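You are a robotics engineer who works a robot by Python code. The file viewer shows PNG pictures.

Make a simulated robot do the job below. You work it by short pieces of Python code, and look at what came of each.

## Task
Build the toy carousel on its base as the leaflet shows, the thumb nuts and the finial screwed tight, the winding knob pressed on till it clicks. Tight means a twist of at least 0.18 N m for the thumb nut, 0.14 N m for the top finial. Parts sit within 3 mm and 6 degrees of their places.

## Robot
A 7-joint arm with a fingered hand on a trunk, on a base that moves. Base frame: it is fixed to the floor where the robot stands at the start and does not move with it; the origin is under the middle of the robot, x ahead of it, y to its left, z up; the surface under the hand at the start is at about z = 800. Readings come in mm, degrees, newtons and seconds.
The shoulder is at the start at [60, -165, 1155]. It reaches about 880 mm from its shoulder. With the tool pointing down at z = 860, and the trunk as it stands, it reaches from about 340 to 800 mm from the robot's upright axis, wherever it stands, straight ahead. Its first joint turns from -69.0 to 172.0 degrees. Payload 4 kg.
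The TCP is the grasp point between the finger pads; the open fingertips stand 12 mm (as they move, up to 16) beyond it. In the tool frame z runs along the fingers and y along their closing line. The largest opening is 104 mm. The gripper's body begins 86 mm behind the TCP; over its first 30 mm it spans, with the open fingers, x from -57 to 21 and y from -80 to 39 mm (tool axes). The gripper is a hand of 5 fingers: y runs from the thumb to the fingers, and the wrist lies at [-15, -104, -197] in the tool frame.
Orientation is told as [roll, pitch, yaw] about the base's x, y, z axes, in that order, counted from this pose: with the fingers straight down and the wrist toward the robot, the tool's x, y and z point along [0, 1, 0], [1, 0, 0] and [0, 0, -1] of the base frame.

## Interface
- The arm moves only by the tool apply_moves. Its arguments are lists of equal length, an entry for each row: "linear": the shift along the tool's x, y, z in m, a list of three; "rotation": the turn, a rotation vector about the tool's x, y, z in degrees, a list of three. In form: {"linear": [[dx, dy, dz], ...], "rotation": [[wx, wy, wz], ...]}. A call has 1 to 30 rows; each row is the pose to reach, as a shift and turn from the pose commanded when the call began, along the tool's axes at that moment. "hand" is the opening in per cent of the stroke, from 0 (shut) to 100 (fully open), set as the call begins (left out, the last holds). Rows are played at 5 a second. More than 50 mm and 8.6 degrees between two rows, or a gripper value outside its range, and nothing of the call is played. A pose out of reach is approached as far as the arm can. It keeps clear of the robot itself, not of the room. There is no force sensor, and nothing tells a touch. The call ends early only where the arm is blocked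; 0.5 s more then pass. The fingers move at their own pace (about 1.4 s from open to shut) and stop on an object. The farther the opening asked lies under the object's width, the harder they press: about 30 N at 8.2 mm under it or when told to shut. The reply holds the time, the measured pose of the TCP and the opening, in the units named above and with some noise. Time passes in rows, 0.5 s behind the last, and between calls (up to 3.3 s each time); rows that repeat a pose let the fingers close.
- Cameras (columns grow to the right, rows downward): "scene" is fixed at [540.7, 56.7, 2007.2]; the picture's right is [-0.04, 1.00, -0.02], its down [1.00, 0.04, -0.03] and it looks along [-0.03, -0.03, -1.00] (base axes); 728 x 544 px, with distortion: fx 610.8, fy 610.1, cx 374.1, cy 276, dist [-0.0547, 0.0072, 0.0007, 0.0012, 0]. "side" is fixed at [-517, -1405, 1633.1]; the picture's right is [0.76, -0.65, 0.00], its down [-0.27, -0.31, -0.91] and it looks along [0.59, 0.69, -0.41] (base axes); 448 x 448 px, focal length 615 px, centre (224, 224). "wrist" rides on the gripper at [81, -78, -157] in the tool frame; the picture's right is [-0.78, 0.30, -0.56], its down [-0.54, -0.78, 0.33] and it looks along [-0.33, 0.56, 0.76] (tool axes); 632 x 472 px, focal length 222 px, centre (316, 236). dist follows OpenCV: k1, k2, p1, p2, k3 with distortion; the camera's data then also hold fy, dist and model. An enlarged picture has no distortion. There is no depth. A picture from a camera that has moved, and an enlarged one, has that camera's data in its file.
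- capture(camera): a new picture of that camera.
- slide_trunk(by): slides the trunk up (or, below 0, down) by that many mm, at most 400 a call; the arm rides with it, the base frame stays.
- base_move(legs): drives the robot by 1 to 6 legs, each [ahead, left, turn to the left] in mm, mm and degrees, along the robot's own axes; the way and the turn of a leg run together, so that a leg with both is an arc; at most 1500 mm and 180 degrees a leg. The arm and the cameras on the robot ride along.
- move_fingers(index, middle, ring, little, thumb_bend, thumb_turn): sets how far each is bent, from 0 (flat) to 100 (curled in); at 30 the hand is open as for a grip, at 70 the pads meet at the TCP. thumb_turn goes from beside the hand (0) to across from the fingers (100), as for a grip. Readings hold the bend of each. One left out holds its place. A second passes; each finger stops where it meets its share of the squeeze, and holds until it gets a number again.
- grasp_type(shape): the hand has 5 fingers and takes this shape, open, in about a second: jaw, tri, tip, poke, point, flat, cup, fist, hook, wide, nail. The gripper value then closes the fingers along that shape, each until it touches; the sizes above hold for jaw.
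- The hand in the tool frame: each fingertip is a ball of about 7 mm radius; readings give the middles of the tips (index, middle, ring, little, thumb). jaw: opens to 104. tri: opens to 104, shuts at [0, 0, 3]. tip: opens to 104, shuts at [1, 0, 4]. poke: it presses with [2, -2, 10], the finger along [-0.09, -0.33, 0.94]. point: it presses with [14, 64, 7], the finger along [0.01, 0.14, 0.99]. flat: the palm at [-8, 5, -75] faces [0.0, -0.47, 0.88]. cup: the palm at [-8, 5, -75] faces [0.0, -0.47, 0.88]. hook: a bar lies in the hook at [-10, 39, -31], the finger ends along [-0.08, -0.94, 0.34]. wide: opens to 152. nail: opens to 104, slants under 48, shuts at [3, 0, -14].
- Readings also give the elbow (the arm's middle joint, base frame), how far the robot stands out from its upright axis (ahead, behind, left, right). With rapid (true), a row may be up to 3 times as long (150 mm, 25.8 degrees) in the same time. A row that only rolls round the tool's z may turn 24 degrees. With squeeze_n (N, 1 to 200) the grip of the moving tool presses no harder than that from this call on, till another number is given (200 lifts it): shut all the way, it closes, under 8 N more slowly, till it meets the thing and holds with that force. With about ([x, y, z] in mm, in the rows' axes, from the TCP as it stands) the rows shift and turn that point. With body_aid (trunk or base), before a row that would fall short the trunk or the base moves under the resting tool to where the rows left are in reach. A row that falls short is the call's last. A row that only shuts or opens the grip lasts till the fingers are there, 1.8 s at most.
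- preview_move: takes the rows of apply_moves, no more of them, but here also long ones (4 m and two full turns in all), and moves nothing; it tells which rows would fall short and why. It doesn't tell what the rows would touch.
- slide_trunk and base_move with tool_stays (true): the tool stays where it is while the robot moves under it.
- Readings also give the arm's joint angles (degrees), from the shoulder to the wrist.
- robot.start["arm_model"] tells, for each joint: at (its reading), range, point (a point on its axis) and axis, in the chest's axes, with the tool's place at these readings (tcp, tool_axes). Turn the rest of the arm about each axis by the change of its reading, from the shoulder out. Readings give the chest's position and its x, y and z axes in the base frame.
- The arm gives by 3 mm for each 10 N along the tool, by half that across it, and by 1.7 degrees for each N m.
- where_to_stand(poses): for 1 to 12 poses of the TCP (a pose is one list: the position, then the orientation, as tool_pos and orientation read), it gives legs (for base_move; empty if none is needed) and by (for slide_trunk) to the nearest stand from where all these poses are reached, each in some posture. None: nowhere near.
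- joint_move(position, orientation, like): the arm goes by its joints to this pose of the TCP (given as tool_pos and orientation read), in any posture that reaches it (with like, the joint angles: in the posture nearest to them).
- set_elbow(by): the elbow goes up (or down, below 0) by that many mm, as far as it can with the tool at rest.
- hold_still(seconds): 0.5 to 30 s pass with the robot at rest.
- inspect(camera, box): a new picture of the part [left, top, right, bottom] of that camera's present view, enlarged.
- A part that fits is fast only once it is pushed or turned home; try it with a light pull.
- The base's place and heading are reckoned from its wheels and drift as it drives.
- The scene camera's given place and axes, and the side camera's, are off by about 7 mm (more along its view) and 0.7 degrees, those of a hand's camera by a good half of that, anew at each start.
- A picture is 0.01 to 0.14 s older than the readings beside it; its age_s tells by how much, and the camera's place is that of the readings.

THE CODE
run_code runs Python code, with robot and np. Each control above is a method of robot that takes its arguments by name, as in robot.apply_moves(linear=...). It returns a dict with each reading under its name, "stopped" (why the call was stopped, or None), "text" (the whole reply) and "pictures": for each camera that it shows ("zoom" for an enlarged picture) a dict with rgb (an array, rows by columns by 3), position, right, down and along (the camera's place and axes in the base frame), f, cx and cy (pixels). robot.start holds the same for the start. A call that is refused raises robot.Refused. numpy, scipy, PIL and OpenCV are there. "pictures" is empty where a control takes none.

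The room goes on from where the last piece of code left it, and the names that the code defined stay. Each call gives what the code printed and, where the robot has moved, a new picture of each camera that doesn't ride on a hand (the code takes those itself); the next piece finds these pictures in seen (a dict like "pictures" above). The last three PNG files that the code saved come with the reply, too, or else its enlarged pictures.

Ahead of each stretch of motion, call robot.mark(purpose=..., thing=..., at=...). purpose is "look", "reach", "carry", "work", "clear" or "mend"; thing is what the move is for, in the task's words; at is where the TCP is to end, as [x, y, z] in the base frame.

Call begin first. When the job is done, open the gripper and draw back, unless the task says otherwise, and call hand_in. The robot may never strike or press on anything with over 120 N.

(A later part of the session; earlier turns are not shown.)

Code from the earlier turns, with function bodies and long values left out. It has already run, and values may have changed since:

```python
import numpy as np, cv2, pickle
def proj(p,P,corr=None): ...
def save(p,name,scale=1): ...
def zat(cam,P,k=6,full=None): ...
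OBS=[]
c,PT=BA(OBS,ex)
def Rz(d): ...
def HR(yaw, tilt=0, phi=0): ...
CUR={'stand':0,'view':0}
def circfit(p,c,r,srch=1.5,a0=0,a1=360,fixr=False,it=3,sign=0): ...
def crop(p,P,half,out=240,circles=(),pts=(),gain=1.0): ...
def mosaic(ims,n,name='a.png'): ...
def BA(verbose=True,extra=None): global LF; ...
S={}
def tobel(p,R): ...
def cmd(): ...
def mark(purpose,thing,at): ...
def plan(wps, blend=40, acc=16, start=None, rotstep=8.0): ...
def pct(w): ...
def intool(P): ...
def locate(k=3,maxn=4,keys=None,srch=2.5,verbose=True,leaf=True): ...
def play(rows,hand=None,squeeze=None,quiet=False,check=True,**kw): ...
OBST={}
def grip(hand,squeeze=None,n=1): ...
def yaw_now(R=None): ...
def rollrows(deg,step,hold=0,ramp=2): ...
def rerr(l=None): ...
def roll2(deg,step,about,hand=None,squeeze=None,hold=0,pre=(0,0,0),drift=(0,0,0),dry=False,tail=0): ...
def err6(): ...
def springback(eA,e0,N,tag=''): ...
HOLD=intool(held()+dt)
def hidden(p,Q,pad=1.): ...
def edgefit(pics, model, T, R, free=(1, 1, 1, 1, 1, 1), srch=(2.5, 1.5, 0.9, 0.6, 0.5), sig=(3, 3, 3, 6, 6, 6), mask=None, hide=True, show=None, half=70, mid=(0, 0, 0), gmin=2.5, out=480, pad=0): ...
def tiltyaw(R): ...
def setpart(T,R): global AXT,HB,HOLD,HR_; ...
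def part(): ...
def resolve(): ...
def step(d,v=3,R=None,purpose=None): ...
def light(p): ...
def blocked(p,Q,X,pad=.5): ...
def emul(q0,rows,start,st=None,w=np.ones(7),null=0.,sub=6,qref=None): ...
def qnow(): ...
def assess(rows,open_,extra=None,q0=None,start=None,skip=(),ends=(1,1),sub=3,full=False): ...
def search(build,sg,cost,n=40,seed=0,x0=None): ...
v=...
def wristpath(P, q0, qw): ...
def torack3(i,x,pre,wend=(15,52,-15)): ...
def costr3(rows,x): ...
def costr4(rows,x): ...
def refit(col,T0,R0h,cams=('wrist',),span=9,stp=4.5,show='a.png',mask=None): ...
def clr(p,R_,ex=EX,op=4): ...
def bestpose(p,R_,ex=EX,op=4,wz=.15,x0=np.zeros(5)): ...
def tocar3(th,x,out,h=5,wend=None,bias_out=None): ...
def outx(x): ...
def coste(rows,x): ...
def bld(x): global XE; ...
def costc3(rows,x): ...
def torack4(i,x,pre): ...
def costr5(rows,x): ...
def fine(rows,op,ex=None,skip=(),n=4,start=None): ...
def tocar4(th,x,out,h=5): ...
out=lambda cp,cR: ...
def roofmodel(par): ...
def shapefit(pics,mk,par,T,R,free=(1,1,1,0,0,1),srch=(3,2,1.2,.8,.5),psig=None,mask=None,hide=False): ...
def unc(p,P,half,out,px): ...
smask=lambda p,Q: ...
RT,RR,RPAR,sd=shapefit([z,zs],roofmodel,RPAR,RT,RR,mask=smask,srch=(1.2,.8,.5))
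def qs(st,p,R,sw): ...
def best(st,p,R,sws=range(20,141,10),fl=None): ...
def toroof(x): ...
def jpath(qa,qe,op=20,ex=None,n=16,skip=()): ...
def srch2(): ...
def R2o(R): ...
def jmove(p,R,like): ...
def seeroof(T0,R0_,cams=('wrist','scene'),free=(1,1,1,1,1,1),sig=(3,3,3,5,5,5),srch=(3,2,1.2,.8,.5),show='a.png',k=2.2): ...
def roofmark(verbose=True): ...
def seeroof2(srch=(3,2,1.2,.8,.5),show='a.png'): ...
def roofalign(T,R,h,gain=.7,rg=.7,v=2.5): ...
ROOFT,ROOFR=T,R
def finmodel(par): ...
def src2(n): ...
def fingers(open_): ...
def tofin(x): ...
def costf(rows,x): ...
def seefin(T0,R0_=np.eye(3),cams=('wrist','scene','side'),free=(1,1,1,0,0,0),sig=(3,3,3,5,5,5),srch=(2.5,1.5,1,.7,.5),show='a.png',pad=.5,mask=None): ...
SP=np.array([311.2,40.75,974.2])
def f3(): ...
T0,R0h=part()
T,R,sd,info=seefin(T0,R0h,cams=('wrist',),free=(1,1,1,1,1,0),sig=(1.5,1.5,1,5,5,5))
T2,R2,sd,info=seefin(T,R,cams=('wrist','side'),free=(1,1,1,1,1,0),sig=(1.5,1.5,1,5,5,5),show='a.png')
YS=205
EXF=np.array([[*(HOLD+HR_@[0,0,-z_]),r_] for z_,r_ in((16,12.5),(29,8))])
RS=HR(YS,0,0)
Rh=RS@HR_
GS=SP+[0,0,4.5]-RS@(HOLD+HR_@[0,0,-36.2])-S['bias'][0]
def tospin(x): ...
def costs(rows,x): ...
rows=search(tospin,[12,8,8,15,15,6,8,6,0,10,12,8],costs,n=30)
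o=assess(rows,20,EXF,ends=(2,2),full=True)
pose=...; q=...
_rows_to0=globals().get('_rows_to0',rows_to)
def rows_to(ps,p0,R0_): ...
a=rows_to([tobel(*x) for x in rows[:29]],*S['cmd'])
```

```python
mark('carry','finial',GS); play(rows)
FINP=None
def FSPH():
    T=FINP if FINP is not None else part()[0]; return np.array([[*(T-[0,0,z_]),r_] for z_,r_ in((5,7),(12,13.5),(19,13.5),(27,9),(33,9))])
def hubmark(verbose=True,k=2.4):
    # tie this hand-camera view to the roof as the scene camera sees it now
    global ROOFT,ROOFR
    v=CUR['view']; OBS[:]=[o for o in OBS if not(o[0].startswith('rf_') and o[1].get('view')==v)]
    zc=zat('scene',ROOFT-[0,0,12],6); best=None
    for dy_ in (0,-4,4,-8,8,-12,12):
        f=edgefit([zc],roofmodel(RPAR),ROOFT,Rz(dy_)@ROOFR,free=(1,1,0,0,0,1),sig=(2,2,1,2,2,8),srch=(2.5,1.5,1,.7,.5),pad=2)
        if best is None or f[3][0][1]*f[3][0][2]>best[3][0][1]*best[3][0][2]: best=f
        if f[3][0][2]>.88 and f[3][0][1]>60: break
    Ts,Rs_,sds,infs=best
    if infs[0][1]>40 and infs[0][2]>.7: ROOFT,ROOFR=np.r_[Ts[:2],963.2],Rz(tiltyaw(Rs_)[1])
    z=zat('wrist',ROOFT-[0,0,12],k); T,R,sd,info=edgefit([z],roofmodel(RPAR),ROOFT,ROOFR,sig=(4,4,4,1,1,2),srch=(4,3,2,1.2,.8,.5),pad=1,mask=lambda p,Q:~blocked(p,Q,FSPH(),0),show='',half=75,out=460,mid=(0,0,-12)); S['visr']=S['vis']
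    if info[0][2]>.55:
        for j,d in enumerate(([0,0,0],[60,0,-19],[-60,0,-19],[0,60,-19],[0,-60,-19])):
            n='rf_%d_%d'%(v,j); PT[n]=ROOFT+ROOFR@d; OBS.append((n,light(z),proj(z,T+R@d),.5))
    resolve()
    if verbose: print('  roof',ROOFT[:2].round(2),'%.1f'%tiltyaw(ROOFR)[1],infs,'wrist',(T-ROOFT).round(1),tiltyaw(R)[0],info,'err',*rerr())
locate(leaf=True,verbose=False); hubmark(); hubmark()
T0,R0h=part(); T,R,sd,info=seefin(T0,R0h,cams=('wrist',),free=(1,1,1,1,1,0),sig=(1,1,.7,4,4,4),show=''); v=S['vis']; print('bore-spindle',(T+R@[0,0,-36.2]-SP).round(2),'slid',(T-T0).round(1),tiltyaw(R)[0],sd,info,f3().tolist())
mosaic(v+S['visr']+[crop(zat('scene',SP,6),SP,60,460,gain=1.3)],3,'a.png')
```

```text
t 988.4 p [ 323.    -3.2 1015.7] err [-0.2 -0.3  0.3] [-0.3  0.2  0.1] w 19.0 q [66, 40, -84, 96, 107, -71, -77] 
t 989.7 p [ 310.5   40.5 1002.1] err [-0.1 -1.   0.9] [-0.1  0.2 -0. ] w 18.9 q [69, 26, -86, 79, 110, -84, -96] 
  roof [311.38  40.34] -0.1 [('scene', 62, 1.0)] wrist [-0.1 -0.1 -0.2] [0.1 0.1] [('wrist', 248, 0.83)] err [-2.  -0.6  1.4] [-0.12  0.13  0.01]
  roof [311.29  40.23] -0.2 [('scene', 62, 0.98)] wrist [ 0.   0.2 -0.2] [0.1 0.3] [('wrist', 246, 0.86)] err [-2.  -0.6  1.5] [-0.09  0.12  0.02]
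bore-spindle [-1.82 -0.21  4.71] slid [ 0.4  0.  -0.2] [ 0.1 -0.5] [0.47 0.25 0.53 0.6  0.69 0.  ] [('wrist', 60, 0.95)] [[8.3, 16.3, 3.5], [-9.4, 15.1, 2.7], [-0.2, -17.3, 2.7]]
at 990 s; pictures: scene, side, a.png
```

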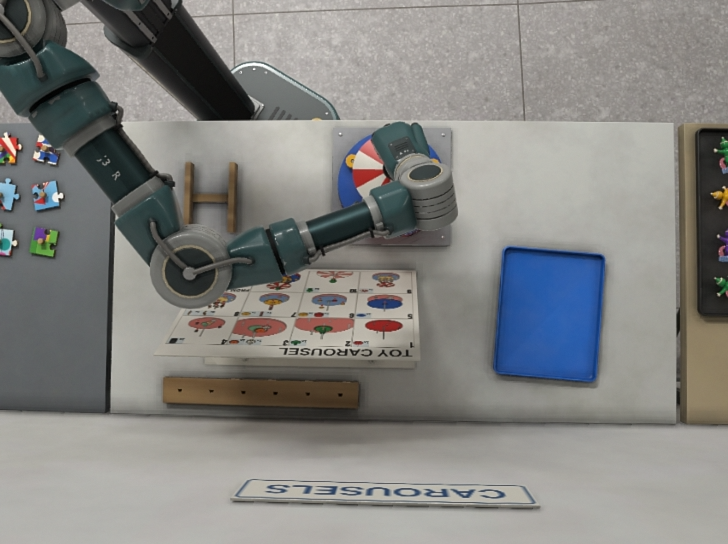

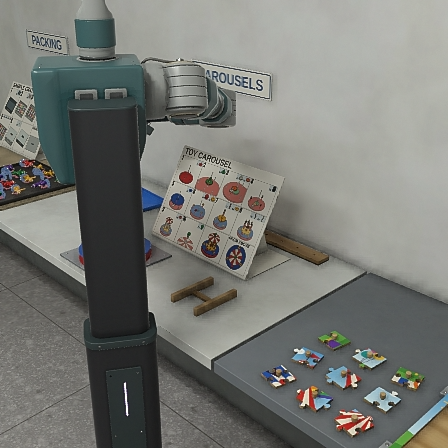

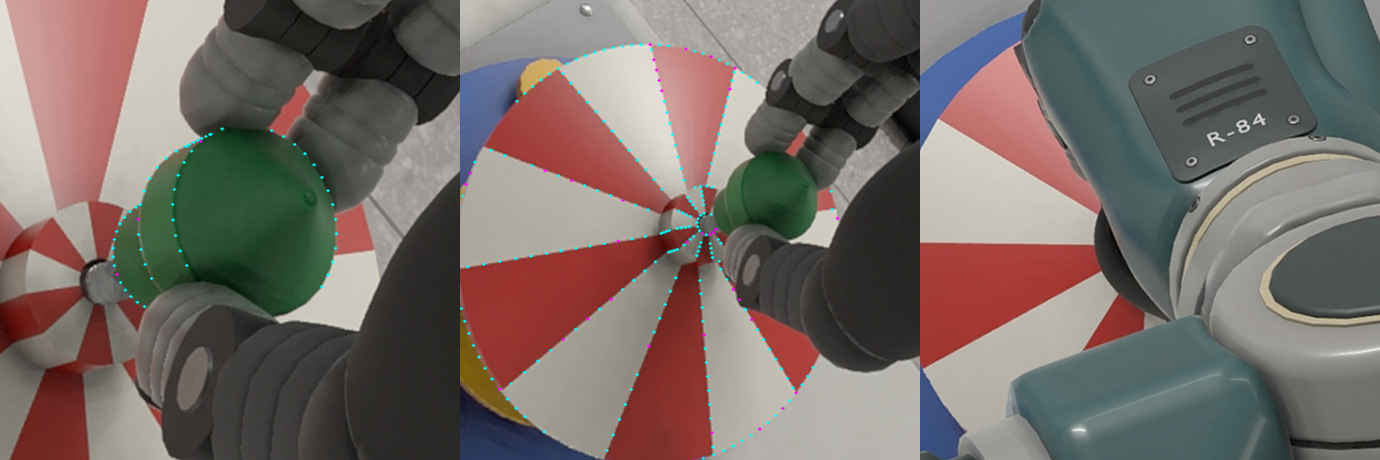

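```python
def finnow(show='a.png',sig=(1,1,.7,4,4,4),verbose=True):
    locate(leaf=True,verbose=False); hubmark(False); T0,R0h=part(); T,R,sd,info=seefin(T0,R0h,cams=('wrist',),free=(1,1,1,1,1,0),sig=sig,show=''); v=S['vis']; e=T+R@[0,0,-36.2]-SP
    print('t',S['r']['t'],'yaw %.0f'%yaw_now(),'bore-spindle',e.round(2),'tip',(T-SP).round(1),'slid',(T-T0).round(1),tiltyaw(R)[0],info,f3().tolist(),'err',*rerr(),'roof',ROOFT[:2].round(1),'%.1f'%tiltyaw(ROOFR)[1]); setpart(T,R)
    if show: mosaic(v+S['visr'],2,show)
    return T,R,e
e=T+R@[0,0,-36.2]-SP; setpart(T,R); THING='finial'
step(np.r_[-e[:2]*.75,-(e[2]-1.7)],2,purpose='carry'); T,R,e=finnow()
```

```text
t 990.8 yaw -155 bore-spindle [-0.41 -0.21  1.44] tip [-0.4 -0.8 37.6] slid [-0.3 -0.2  0.1] [ 0.  -0.9] [('wrist', 60, 0.88)] [[8.0, 14.2, 4.7], [-9.4, 14.0, 3.1], [0.7, -14.2, 1.7]] err [-1.8 -0.9  1.1] [-0.14  0.16 -0.04] roof [311.3  40.2] -0.1
at 991 s; pictures: scene, side, a.png
```

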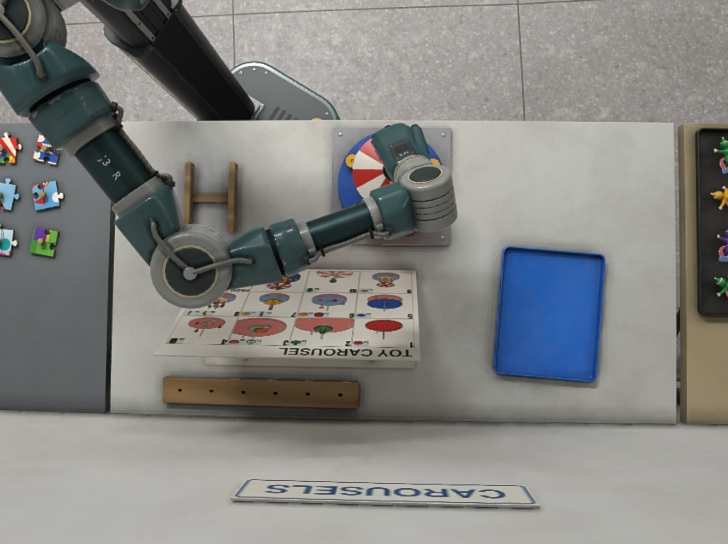

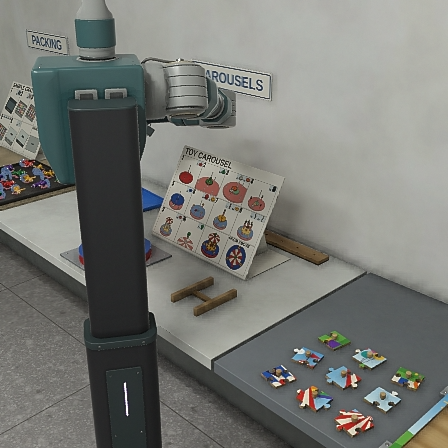

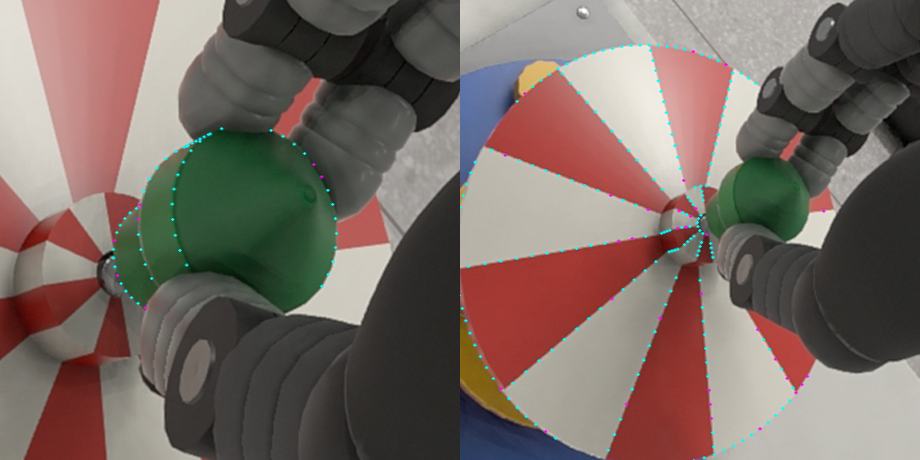

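```python
step(np.r_[-e[:2]*.7,-5.],2,purpose='carry'); T,R,e=finnow()
if e[2]<-2.9 and rerr()[0][2]<2.: step(np.r_[-(T-SP)[:2]*.4,-2.5],2,purpose='carry'); T,R,e=finnow()
```

```text
t 991.8 yaw -155 bore-spindle [ 0.71  0.15 -3.61] tip [ 0.5 -0.1 32.6] slid [-0.1  0.3  0.1] [-0.3 -0.5] [('wrist', 61, 0.89)] [[8.2, 15.5, 2.5], [-9.4, 14.0, 3.1], [0.1, -14.2, 2.6]] err [-1.  -0.6  1. ] [-0.16  0.16 -0.04] roof [311.2  40.3] -0.1
t 992.7 yaw -155 bore-spindle [ 0.91  0.02 -5.21] tip [ 0.9  0.1 31. ] slid [0.2 0.1 0.1] [-0.1  0.1] [('wrist', 63, 0.94)] [[8.0, 13.7, 3.4], [-9.4, 14.0, 3.1], [0.4, -15.9, 1.3]] err [-0.6 -0.6  1.8] [-0.08  0.18 -0.05] roof [311.3  40.5] -0.1
at 993 s; pictures: scene, side, a.png
```

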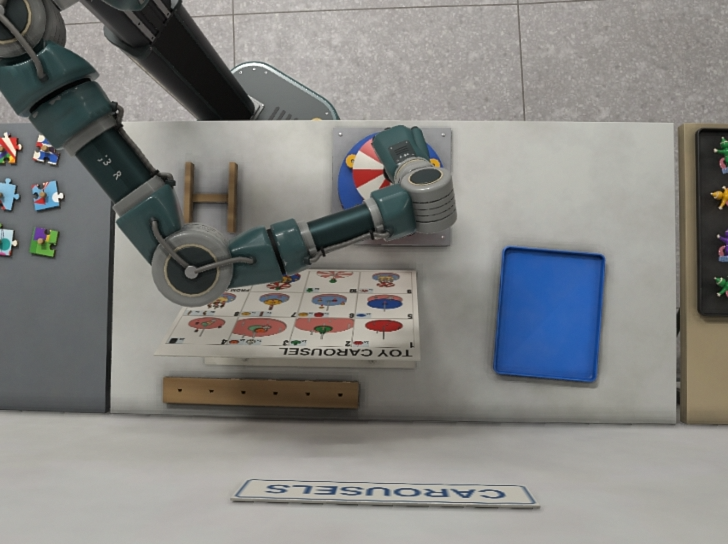

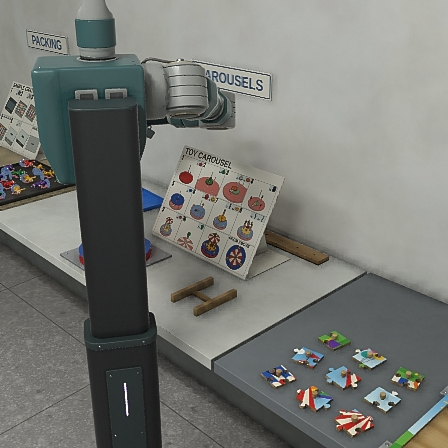

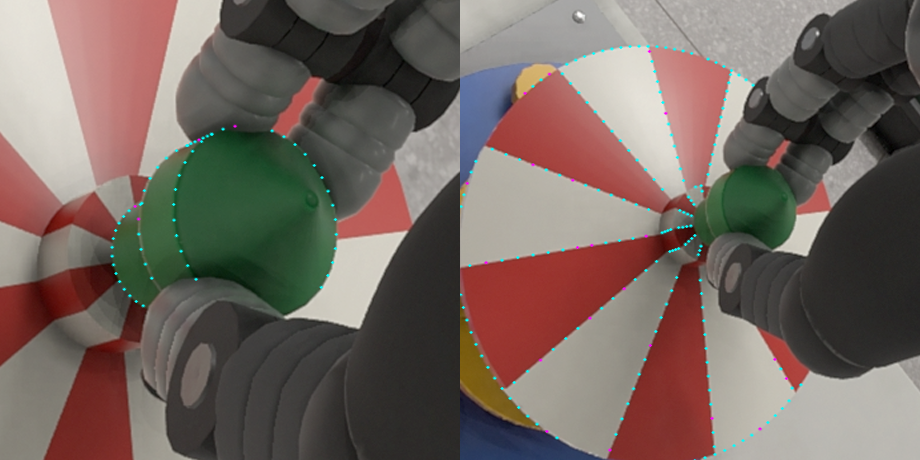

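```python
ax=intool(T-[0,0,15.8]); print('axis in tool',ax.round(1)); q0=qnow()
mark('work','finial',cmd()[0]+[-1.2,-1.2,-1.4])
roll2(150,9,ax[:2],hold=1,pre=(-.5,0,-1.0),drift=(-.6,-1.1,-.4)); print(qnow().round())
T,R,e=finnow(sig=(1,1,1,3,3,3))
zc=zat('scene',SP,6); save(crop(zc,SP,110,600,gain=1.2),'b.png')
```

```text
axis in tool [ 0.7 -0.3  3.1]
[ 47.  31. -76. 117.  16. -92.  82.]
t 997.0 yaw 55 bore-spindle [-0.07  0.41 -5.8 ] tip [-0.   0.3 30.4] slid [-0.6  0.   0.1] [ 0.1 -0.1] [('wrist', 52, 0.88)] [[8.0, 13.7, 3.4], [-9.4, 14.0, 3.1], [0.4, -15.9, 1.3]] err [0.1 0.7 2.5] [0.29 0.23 0.19] roof [311.4  40.6] -0.1
at 997 s; pictures: scene, side, a.png, b.png
```

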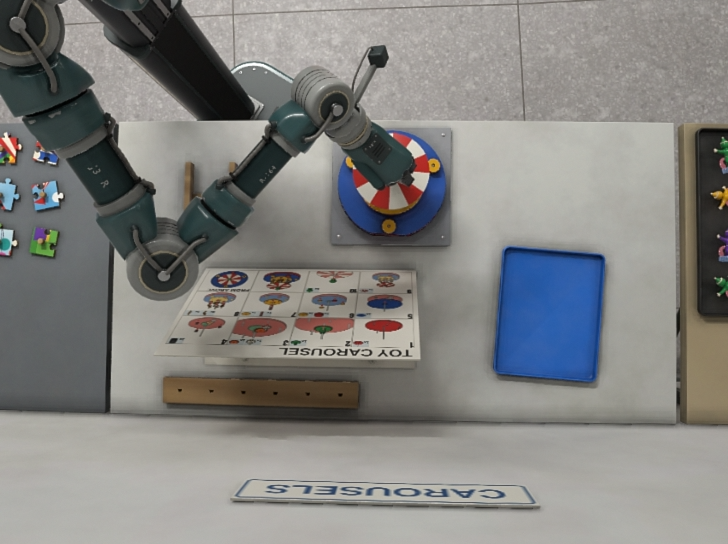

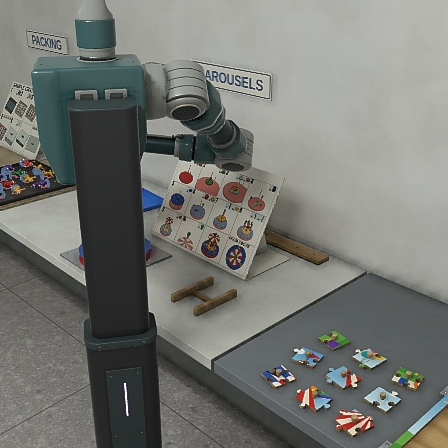

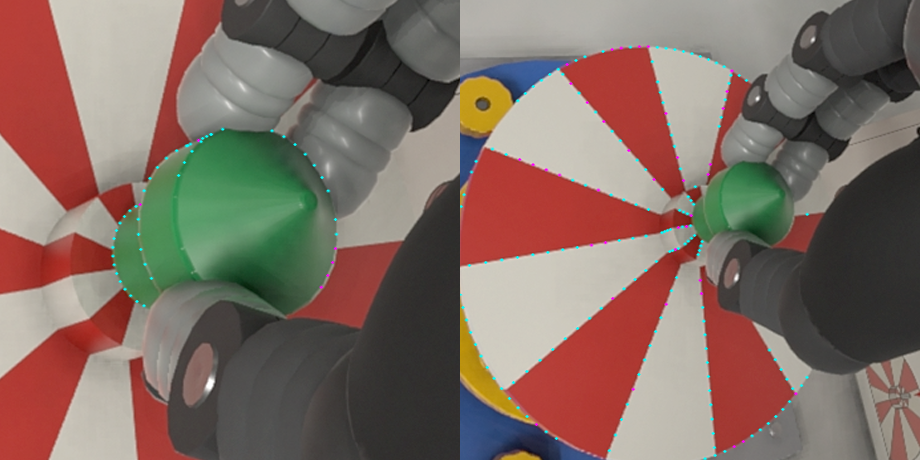

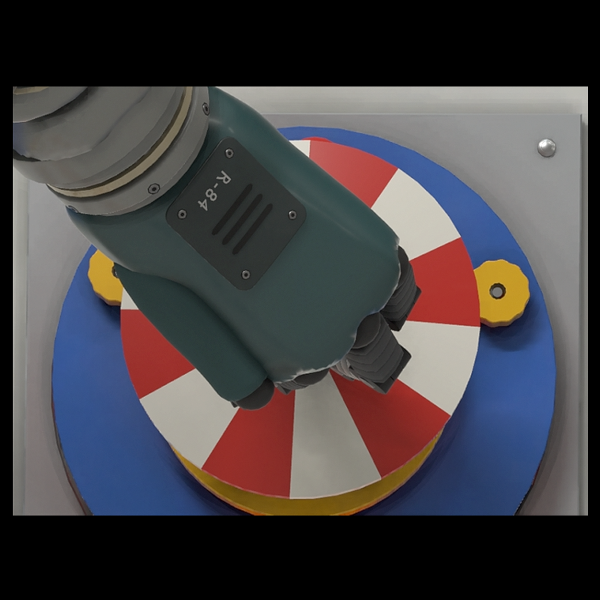

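```python
FINP=T.copy(); AXF=np.array([.6,.2]); HIST=[]
def finfix(tag,show='a.png'):
    global FINP
    locate(leaf=True,verbose=False); hubmark(False); T0=np.r_[ROOFT[:2]+[0,.25],FINP[2]]
    T,R,sd,info=seefin(T0,np.eye(3),cams=('wrist',),free=(1,1,1,1,1,0),sig=(.4,.4,1.5,1,1,1),show=''); v=S['vis']; FINP=T.copy(); e,a=rerr(); hd=intool(T-[0,0,15.8])
    print(tag,'t',S['r']['t'],'yaw %.0f'%(yaw_now()%360),'gap to hub %.2f'%(T[2]-36.2-963.2),'xy',(T-T0)[:2].round(1),tiltyaw(R)[0],info[0][1:],'head in tool',hd.round(1),f3().round().astype(int).tolist(),'err',e,a,'roof',ROOFT[:2].round(1),'%.1f'%tiltyaw(ROOFR)[1],qnow().round().astype(int).tolist())
    HIST.append((tag,S['r']['t'],T.copy(),err6()))
    if show: mosaic(v+S['visr'],2,show)
    return hd
def back(deg=180,dz=0.):
    mark('work','finial',cmd()[0]); roll2(-deg,16,AXF,hand=pct(38),hold=3,pre=(0,0,dz),drift=(.7*deg/180,1.2*deg/180,0)); return finfix('open')
def fwd(hd,deg=180,sq=9,stp=10,press=.5):
    R=cmd()[1]; pre=R@(hd-np.r_[AXF,3.3]); pre=np.clip(pre*[.7,.7,.7],-2,2)-[0,0,press*.5]; mark('work','finial',cmd()[0]+pre)
    roll2(deg,stp,AXF,hand=0,squeeze=sq,hold=5,pre=pre,drift=(-.7*deg/180,-1.2*deg/180,-deg/360-press*.5)); return finfix('shut')
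print(roll2(-180,16,AXF,dry=True))
hd=back(180,.8)
```

```text
(14, 'every row is in reach')
open t 1001.8 yaw 235 gap to hub 4.75 xy [0.2 0.2] [-0.5 -0.1] (92, 0.89) head in tool [1.3 2.1 2.9] [[9, 26, 4], [-8, 26, 3], [0, -26, 3]] err [-0.6  1.1  1.2] [0.05 0.02 0.1 ] roof [311.4  40.6] -0.1 [72, 17, -92, 70, 108, -97, -122]
at 1002 s; pictures: scene, side, a.png
```

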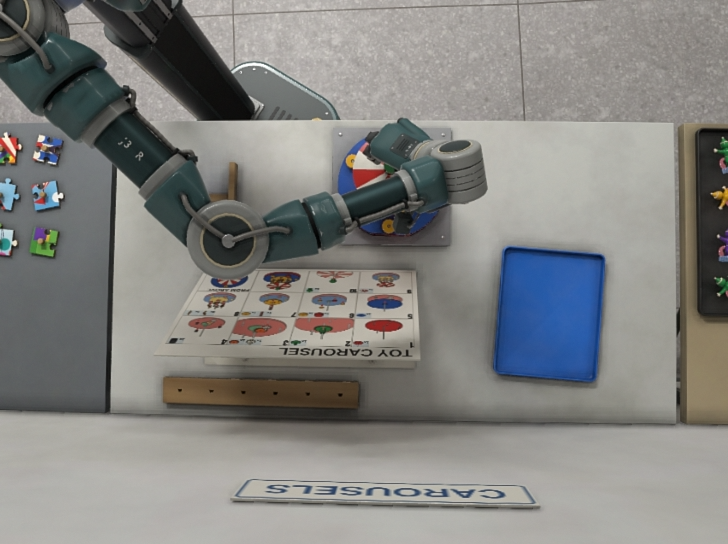

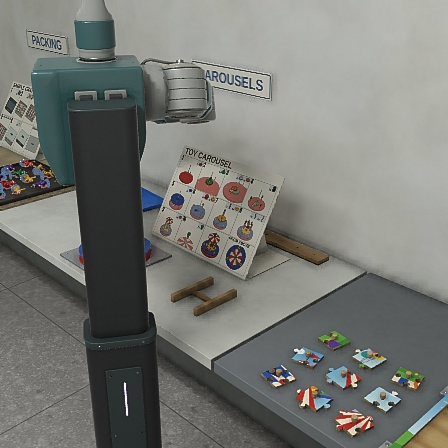

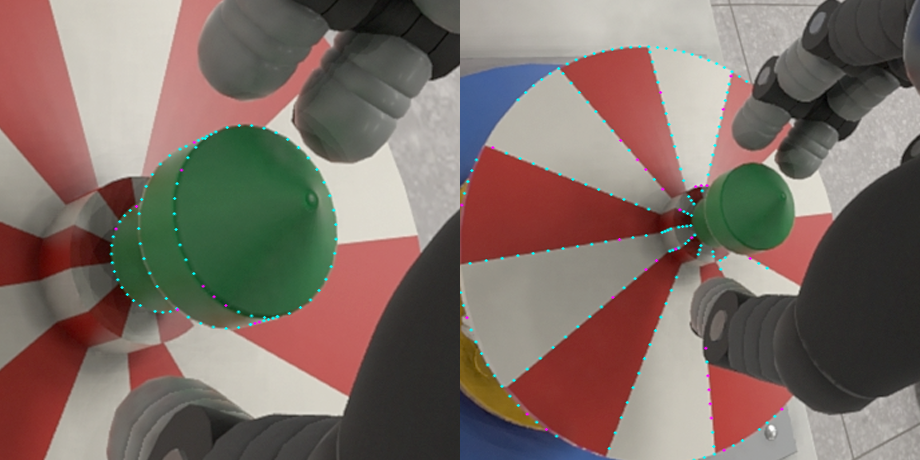

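```python
DR=np.array([-.4,-.1])
def back(deg=180,dz=0.):
    mark('work','finial',cmd()[0]); roll2(-deg,16,AXF,hand=pct(38),hold=3,pre=(0,0,dz),drift=(*(-DR*deg/180),0)); return finfix('open')
def fwd(hd,deg=180,sq=9,stp=10,press=.5):
    R=cmd()[1]; pre=R@(hd-np.r_[AXF,3.3]); pre=np.clip(pre*[.75,.75,.7],-2,2)-[0,0,press*.5]; mark('work','finial',cmd()[0]+pre)
    roll2(deg,stp,AXF,hand=0,squeeze=sq,hold=5,pre=pre,drift=(*(DR*deg/180),-deg/360-press*.5)); return finfix('shut')
hd=fwd(hd,press=1.); hd=back(180,.5)
```

```text
shut t 1008.0 yaw 55 gap to hub 4.75 xy [-0.2  0.2] [ 0.2 -0.3] (62, 0.84) head in tool [ 0.8 -0.1  2.1] [[9, 16, 4], [-9, 15, 4], [0, -17, 4]] err [-0.7 -0.4  1.6] [-0.13  0.18 -0.09] roof [311.1  39.4] -0.5 [49, 32, -79, 117, 17, -92, 84]
open t 1012.7 yaw 235 gap to hub 4.27 xy [0.2 0.2] [-0.4 -0.1] (94, 0.85) head in tool [1.  0.9 2.8] [[9, 26, 4], [-8, 27, 4], [0, -28, 3]] err [-1.   0.3  1.3] [0.08 0.33 0.14] roof [311.1  39.4] -0.5 [73, 18, -94, 70, 109, -96, -122]
at 1013 s; pictures: scene, side, a.png
```

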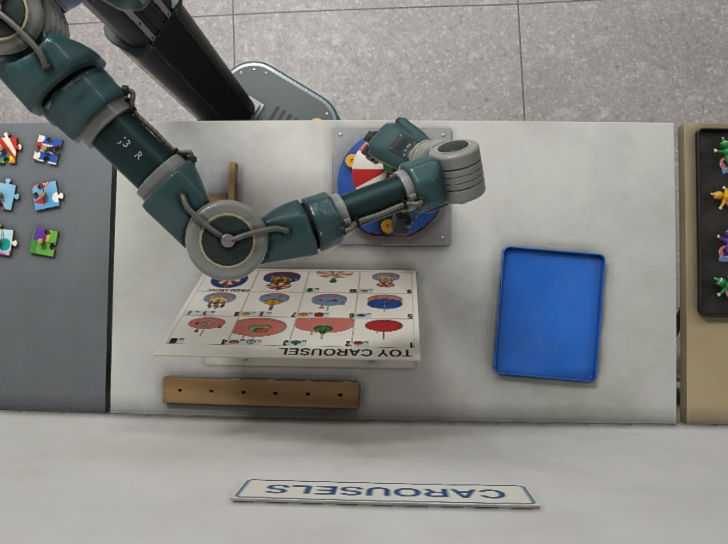

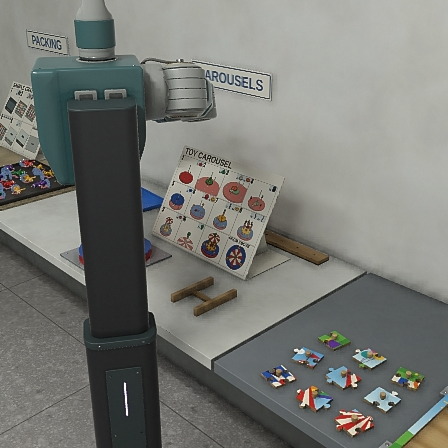

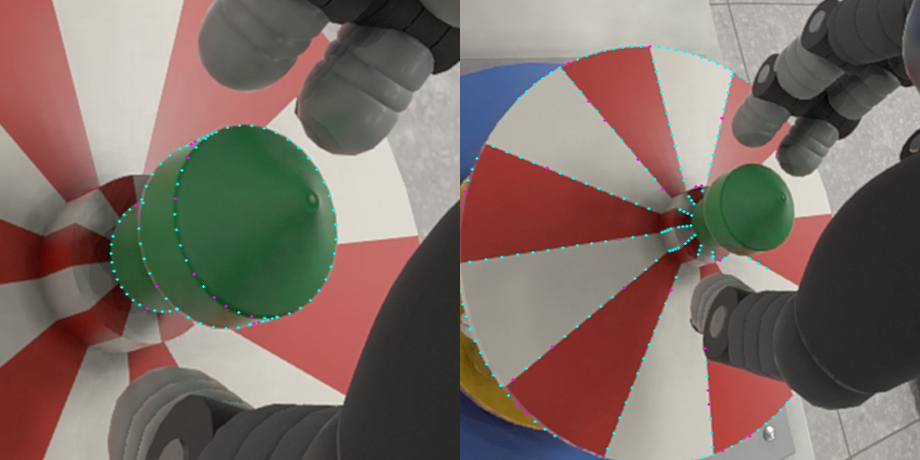

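```python
def okstate():
    F=f3(); return np.linalg.norm(ROOFT[:2]-[311.3,40.3])<2.6 and abs(tiltyaw(ROOFR)[1])<6 and abs(F[0,0]-F[1,0])>13 and abs(F[0,1]-F[1,1])<6 and abs(F[2,0])<3.5
for k in range(3):
    g0=FINP[2]; hd=fwd(hd,press=.4)
    if not okstate() or abs(rerr()[1][2])>.35: print('stop: look'); break
    hd=back(180,.2)
    if g0-FINP[2]<.2: print('stop: no advance'); break
```

```text
shut t 1019.5 yaw 55 gap to hub 4.23 xy [-0.2  0.2] [ 0.2 -0.3] (54, 0.81) head in tool [ 1.  -0.8  2.5] [[8, 15, 4], [-10, 14, 4], [1, -18, 3]] err [0.2 0.4 1.5] [ 0.09  0.27 -0.07] roof [311.3  39.1] 0.0 [51, 32, -81, 117, 18, -90, 86]
open t 1024.4 yaw 235 gap to hub 3.70 xy [0.1 0.3] [-0.4 -0.1] (94, 0.82) head in tool [ 1.3 -0.5  3. ] [[9, 25, 4], [-9, 26, 4], [-1, -27, 4]] err [-1.8 -0.4  1.3] [ 0.12  0.29 -0.15] roof [311.3  39.1] 0.0 [75, 18, -96, 71, 112, -94, -122]
shut t 1030.9 yaw 55 gap to hub 3.74 xy [-0.2  0.1] [ 0.2 -0.3] (52, 0.85) head in tool [ 1.9 -0.2  2.2] [[9, 16, 3], [-9, 14, 4], [1, -17, 3]] err [-0.  -0.2  1.2] [-0.2   0.27 -0.07] roof [311.5  39.6] -0.1 [55, 33, -85, 117, 20, -90, 89]
open t 1035.8 yaw 235 gap to hub 3.24 xy [0.1 0.2] [-0.5 -0.1] (94, 0.82) head in tool [ 0.1 -0.3  2.8] [[9, 26, 4], [-8, 26, 3], [0, -26, 3]] err [-1.3 -0.6  1.2] [ 0.11 -0.    0.13] roof [311.5  39.6] -0.1 [76, 17, -99, 70, 113, -92, -123]
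shut t 1042.0 yaw 55 gap to hub 3.22 xy [-0.2  0.2] [ 0.1 -0.3] (48, 0.81) head in tool [ 0.6 -0.6  2.9] [[9, 14, 4], [-9, 15, 4], [0, -18, 3]] err [-0.4 -0.5  1.8] [ 0.3   0.34 -0.14] roof [311.9  38.8] 0.4 [58, 33, -90, 117, 21, -88, 93]
open t 1046.9 yaw 235 gap to hub 2.79 xy [0.1 0.2] [-0.4 -0.4] (92, 0.83) head in tool [ 0.7 -0.2  1.7] [[8, 26, 4], [-9, 25, 4], [0, -27, 3]] err [-1.3 -1.5 -0. ] [0.23 0.04 0.16] roof [311.9  38.8] 0.4 [76, 17, -100, 70, 114, -92, -123]
at 1047 s; pictures: scene, side, a.png
```

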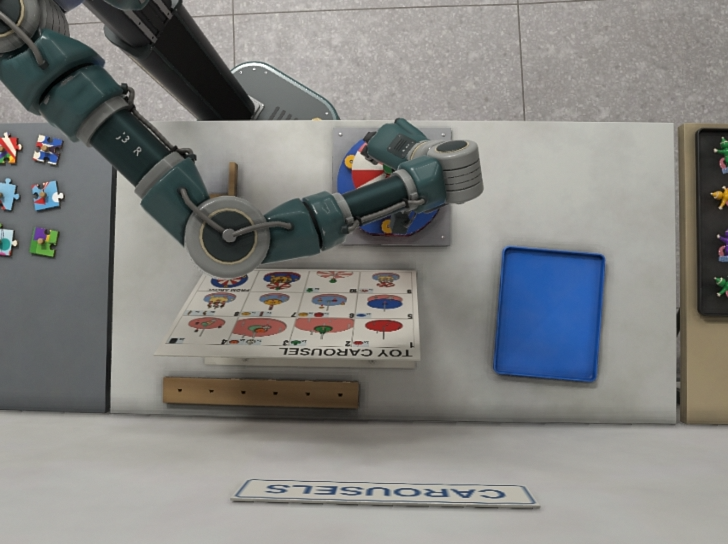

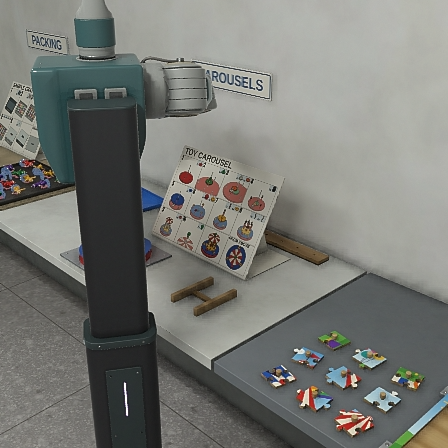

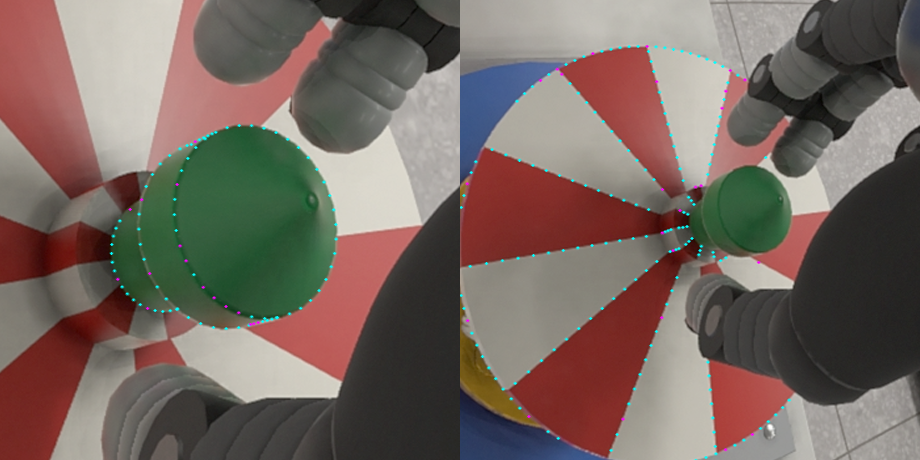

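```python
for k in range(3):
    g0=FINP[2]; hd=fwd(hd,press=.3)
    if not okstate() or abs(rerr()[1][2])>.35: print('stop: look'); break
    hd=back(180,.2)
    if g0-FINP[2]<.25: print('stop: no advance'); break
```

```text
shut t 1052.9 yaw 55 gap to hub 2.81 xy [-0.2  0.2] [ 0.3 -0.2] (59, 0.83) head in tool [ 2.6 -0.9  2.8] [[9, 15, 4], [-9, 13, 5], [0, -18, 2]] err [ 0.3 -1.1  0.8] [ 0.18 -0.1  -0.04] roof [311.   39.2] 0.8 [59, 33, -90, 117, 22, -88, 93]
open t 1057.8 yaw 235 gap to hub 2.35 xy [0.2 0.2] [-0.6 -0.2] (93, 0.78) head in tool [1.3 1.2 3.5] [[8, 26, 4], [-8, 26, 4], [0, -27, 3]] err [-2.1  0.2  0.8] [ 0.18  0.12 -0.18] roof [311.   39.2] 0.8 [77, 17, -101, 70, 115, -91, -123]
shut t 1063.9 yaw 55 gap to hub 2.11 xy [-0.2  0.2] [ 0.1 -0.3] (54, 0.87) head in tool [ 1.1 -0.5  3.4] [[8, 15, 4], [-9, 16, 4], [0, -17, 3]] err [-0.3 -0.1  1.5] [0.22 0.17 0.18] roof [311.9  38.8] 0.8 [61, 33, -92, 117, 22, -88, 94]
open t 1069.1 yaw 235 gap to hub 1.79 xy [0.1 0.2] [-0.5 -0.3] (90, 0.76) head in tool [ 0.4 -0.3  3.5] [[9, 26, 4], [-9, 26, 4], [0, -27, 2]] err [-1.3 -1.1  1. ] [0.05 0.05 0.06] roof [311.9  38.8] 0.8 [78, 17, -103, 71, 116, -90, -124]
shut t 1075.4 yaw 55 gap to hub 1.81 xy [-0.2  0.2] [ 0.1 -0.1] (57, 0.79) head in tool [ 1.4 -1.   3.3] [[9, 15, 4], [-9, 15, 4], [1, -18, 2]] err [ 0.2 -0.4  1.7] [-0.11 -0.08 -0.08] roof [312.   38.7] 1.0 [62, 33, -93, 117, 23, -87, 95]
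open t 1080.2 yaw 235 gap to hub 1.35 xy [0.2 0.2] [-0.5 -0.3] (88, 0.81) head in tool [ 0.8 -0.3  4.2] [[9, 26, 4], [-10, 26, 4], [0, -27, 3]] err [-1.6 -1.3  2. ] [0.26 0.16 0.05] roof [312.   38.7] 1.0 [78, 17, -103, 71, 116, -90, -124]
at 1080 s; pictures: scene, side, a.png
```

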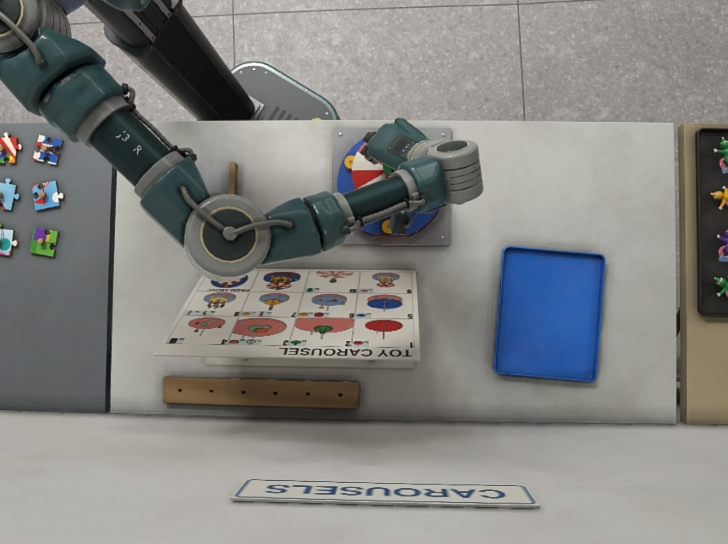

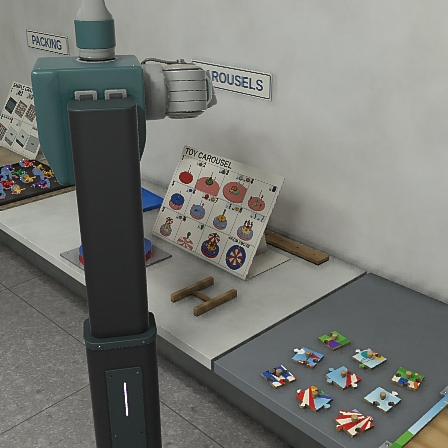

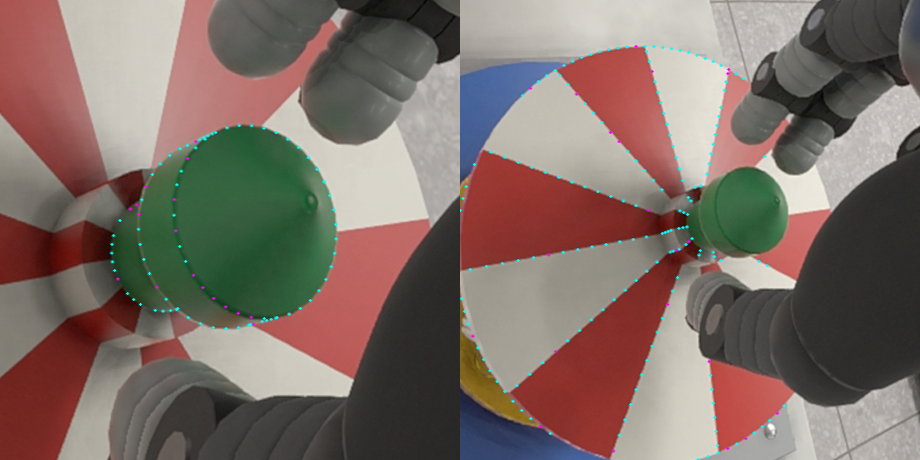

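```python
def baseang():
    zc=zat('scene',np.r_[ROOFT[:2],846.5],5.2); out={}
    for n,a0,r0 in (('F',-1.4,86),('L',112.6,86),('R',-115.3,86)):
        best=None
        for da in (0,-2,2,-4,4):
            P0=np.r_[ROOFT[:2]+r0*np.array([np.cos(np.radians(a0+BA+da)),np.sin(np.radians(a0+BA+da))]),846.5]
            if hidden(zc,P0[None],4)[0]: continue
            c,rr,q=circfit(zc,P0,3.32,1.5,fixr=True,it=4)
            if best is None or q>best[1]: best=(c,q)
        if best and best[1]>.7: d=best[0][:2]-ROOFT[:2]; out[n]=(round(float(np.degrees(np.arctan2(d[1],d[0]))-a0),1),round(float(np.linalg.norm(d)),1))
    return out
BA=0; print(baseang())
def cont(deg,stp=10):
    mark('work','finial',cmd()[0]); roll2(deg,stp,AXF,drift=(*(DR*deg/180),-deg/360)); return finfix('shut')
hd=fwd(hd,deg=90,press=.3); print(baseang())
if okstate() and abs(rerr()[1][2])<.3: hd=cont(90); print(baseang())
```

```text
{'R': (1.1, 85.5)}
shut t 1084.9 yaw 145 gap to hub 1.78 xy [ 0.2 -0. ] [-0.   0.3] (52, 0.81) head in tool [-0.4  0.2  2.8] [[9, 16, 3], [-8, 16, 5], [0, -17, 3]] err [-2.6 -0.5  2.2] [0.03 0.49 0.24] roof [311.2  40.4] -0.3 [82, 40, -112, 101, 101, -32, -36]
{'F': (1.0, 86.3), 'L': (1.5, 86.2), 'R': (-0.3, 85.6)}
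shut t 1087.6 yaw 55 gap to hub 1.78 xy [-0.2  0.1] [ 0.3 -0.2] (59, 0.83) head in tool [ 2.  -0.5  1.7] [[9, 16, 4], [-9, 14, 4], [-1, -17, 2]] err [-0.2 -0.6  1.3] [0.27 0.2  0.18] roof [311.6  39.6] 0.1 [62, 33, -94, 117, 23, -86, 96]
{'F': (1.4, 86.1), 'L': (2.1, 86.1)}
at 1088 s; pictures: scene, side, a.png
```

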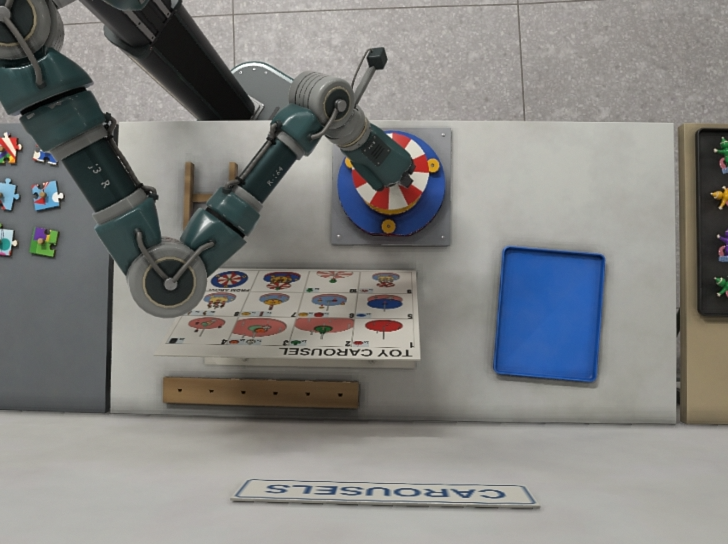

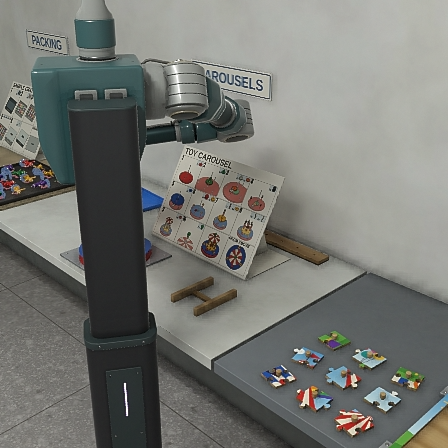

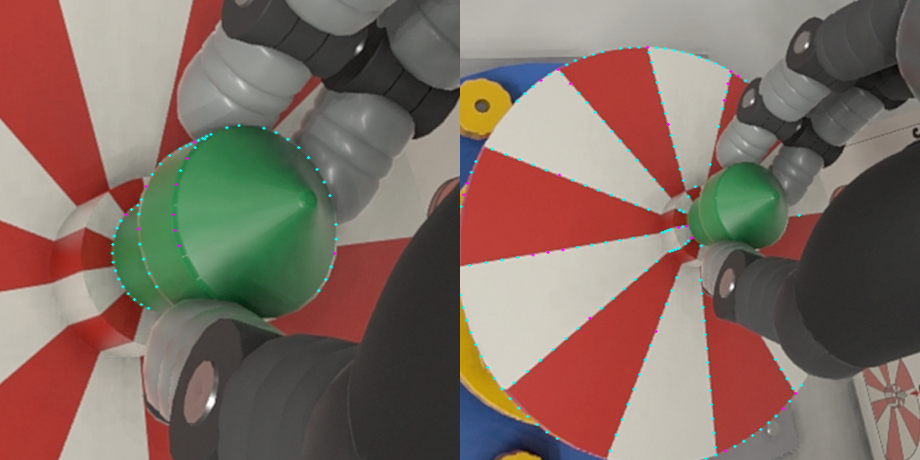

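```python
eA=err6(); N=FINP-[0,0,15.8]; rA=(np.array(S['r']['tool_pos']),np.array(S['r']['orientation']))
mark('work','finial',cmd()[0]); grip(pct(36)); hd=finfix('open'); e0=err6(); springback(eA,e0,N,''); print((eA-e0).round(2),rA[0]-S['r']['tool_pos'],rA[1]-S['r']['orientation'])
for h_ in HIST: print(h_[0],h_[1],round(h_[2][2]-36.2-963.2,2),end=' | ')
```

```text
t 1089.1 p [312.9  40.3 986.3] err [-0.7  0.5  0.6] [0.2 0.2 0.2] w 36.9 q [62, 33, -94, 117, 23, -86, 96] 
open t 1089.1 yaw 55 gap to hub 1.77 xy [-0.3  0. ] [ 0.2 -0.2] (90, 0.78) head in tool [ 1.9 -0.1  1.6] [[9, 25, 4], [-8, 25, 4], [0, -26, 2]] err [-0.8 -1.   1.3] [0.12 0.12 0.15] roof [311.5  39.5] 0.1 [62, 33, -94, 117, 23, -86, 96]
 spring back: F [4.  2.6 0.3] torque on the nut 0.027
[0.6  0.39 0.08 0.15 0.07 0.03] [0.5 0.2 0.1] [ 0.  -0.1 -0.1]
open 1001.8 4.75 | shut 1008.0 4.75 | open 1012.7 4.27 | shut 1019.5 4.23 | open 1024.4 3.7 | shut 1030.9 3.74 | open 1035.8 3.24 | shut 1042.0 3.22 | open 1046.9 2.79 | shut 1052.9 2.81 | open 1057.8 2.35 | shut 1063.9 2.11 | open 1069.1 1.79 | shut 1075.4 1.81 | open 1080.2 1.35 | shut 1084.9 1.78 | shut 1087.6 1.78 | open 1089.1 1.77 |
at 1089 s; pictures: scene, side, a.png
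```

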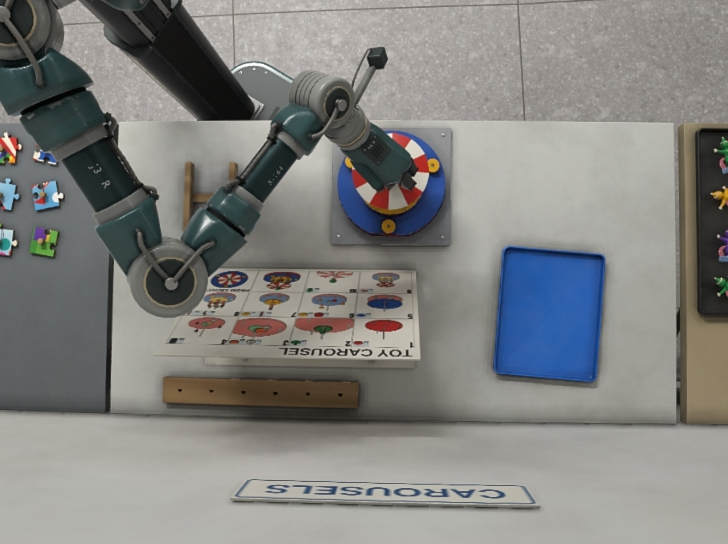

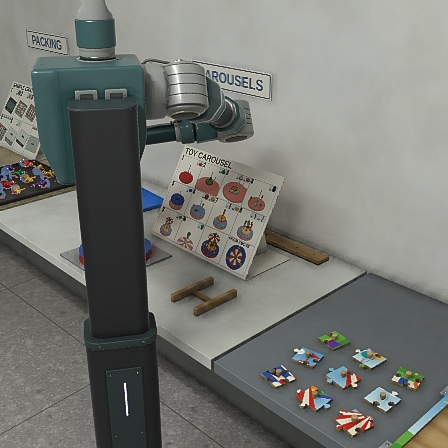

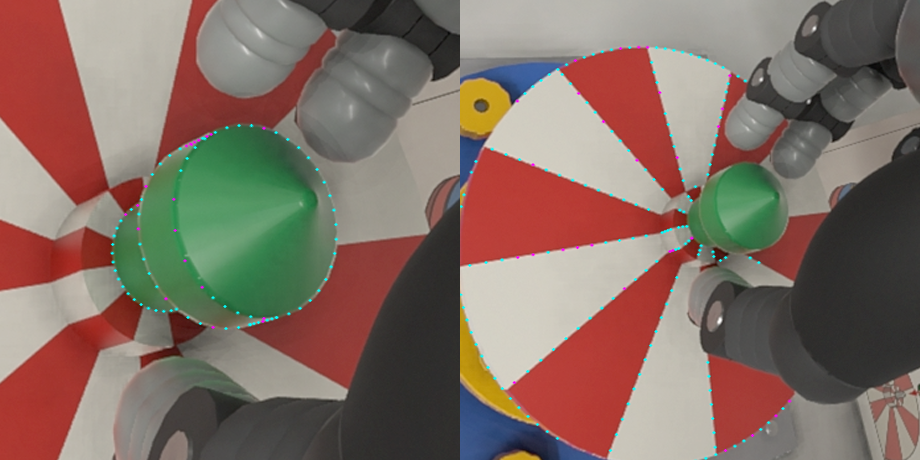

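```python
R=cmd()[1]; pre=R@(hd-np.r_[AXF,3.4])*.8; print(pre.round(1))
mark('work','finial',cmd()[0]+pre); roll2(-45,14,AXF,hold=0,drift=pre+[.6,0,0]); hd=finfix('open')
def ftight(hd,deg,sq,dx=-.8,stp=4):
    R=cmd()[1]; pre=np.clip(R@(hd-np.r_[AXF,3.4])*.75,-2,2); mark('work','finial',cmd()[0]+pre)
    roll2(deg,stp,AXF,hand=0,squeeze=sq,hold=5,pre=pre,drift=R@np.array([dx,0,0])); return finfix('shut')
def release():
    eA=err6(); N=FINP-[0,0,15.8]; rA=(np.array(S['r']['tool_pos']),np.array(S['r']['orientation'])); FA=f3()
    mark('work','finial',cmd()[0]); grip(pct(35)); hd=finfix('open',show='b.png'); e0=err6(); springback(eA,e0,N,''); print('   ',(eA-e0).round(2),(rA[0]-S['r']['tool_pos']).round(1),(rA[1]-S['r']['orientation']).round(1),baseang()); return hd
hd=ftight(hd,20,20); print(f3().tolist(),baseang())
```

```text
[-1.   0.4  1.4]
open t 1091.0 yaw 100 gap to hub 2.00 xy [-0.1 -0.2] [0.2 0.2] (89, 0.85) head in tool [ 2.1 -1.2  3.1] [[9, 25, 4], [-8, 25, 4], [0, -26, 2]] err [-0.2  0.5  1.6] [ 0.15 -0.13 -0.13] roof [311.6  39.5] 0.1 [72, 43, -103, 115, 36, -48, 54]
shut t 1094.4 yaw 80 gap to hub 1.61 xy [-0.1  0. ] [ 0.1 -0.1] (39, 0.9) head in tool [-0.2 -0.9  3.6] [[8, 13, 4], [-10, 14, 4], [-5, -17, 2]] err [-1.8  0.7  1.5] [0.23 0.16 0.61] roof [311.6  38.8] 0.2 [67, 40, -98, 118, 26, -64, 75]
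[[8.5, 13.2, 3.7], [-9.9, 14.3, 4.1], [-5.2, -17.1, 1.5]] {'F': (1.6, 86.2), 'L': (2.1, 86.2)}
at 1094 s; pictures: scene, side, a.png
```

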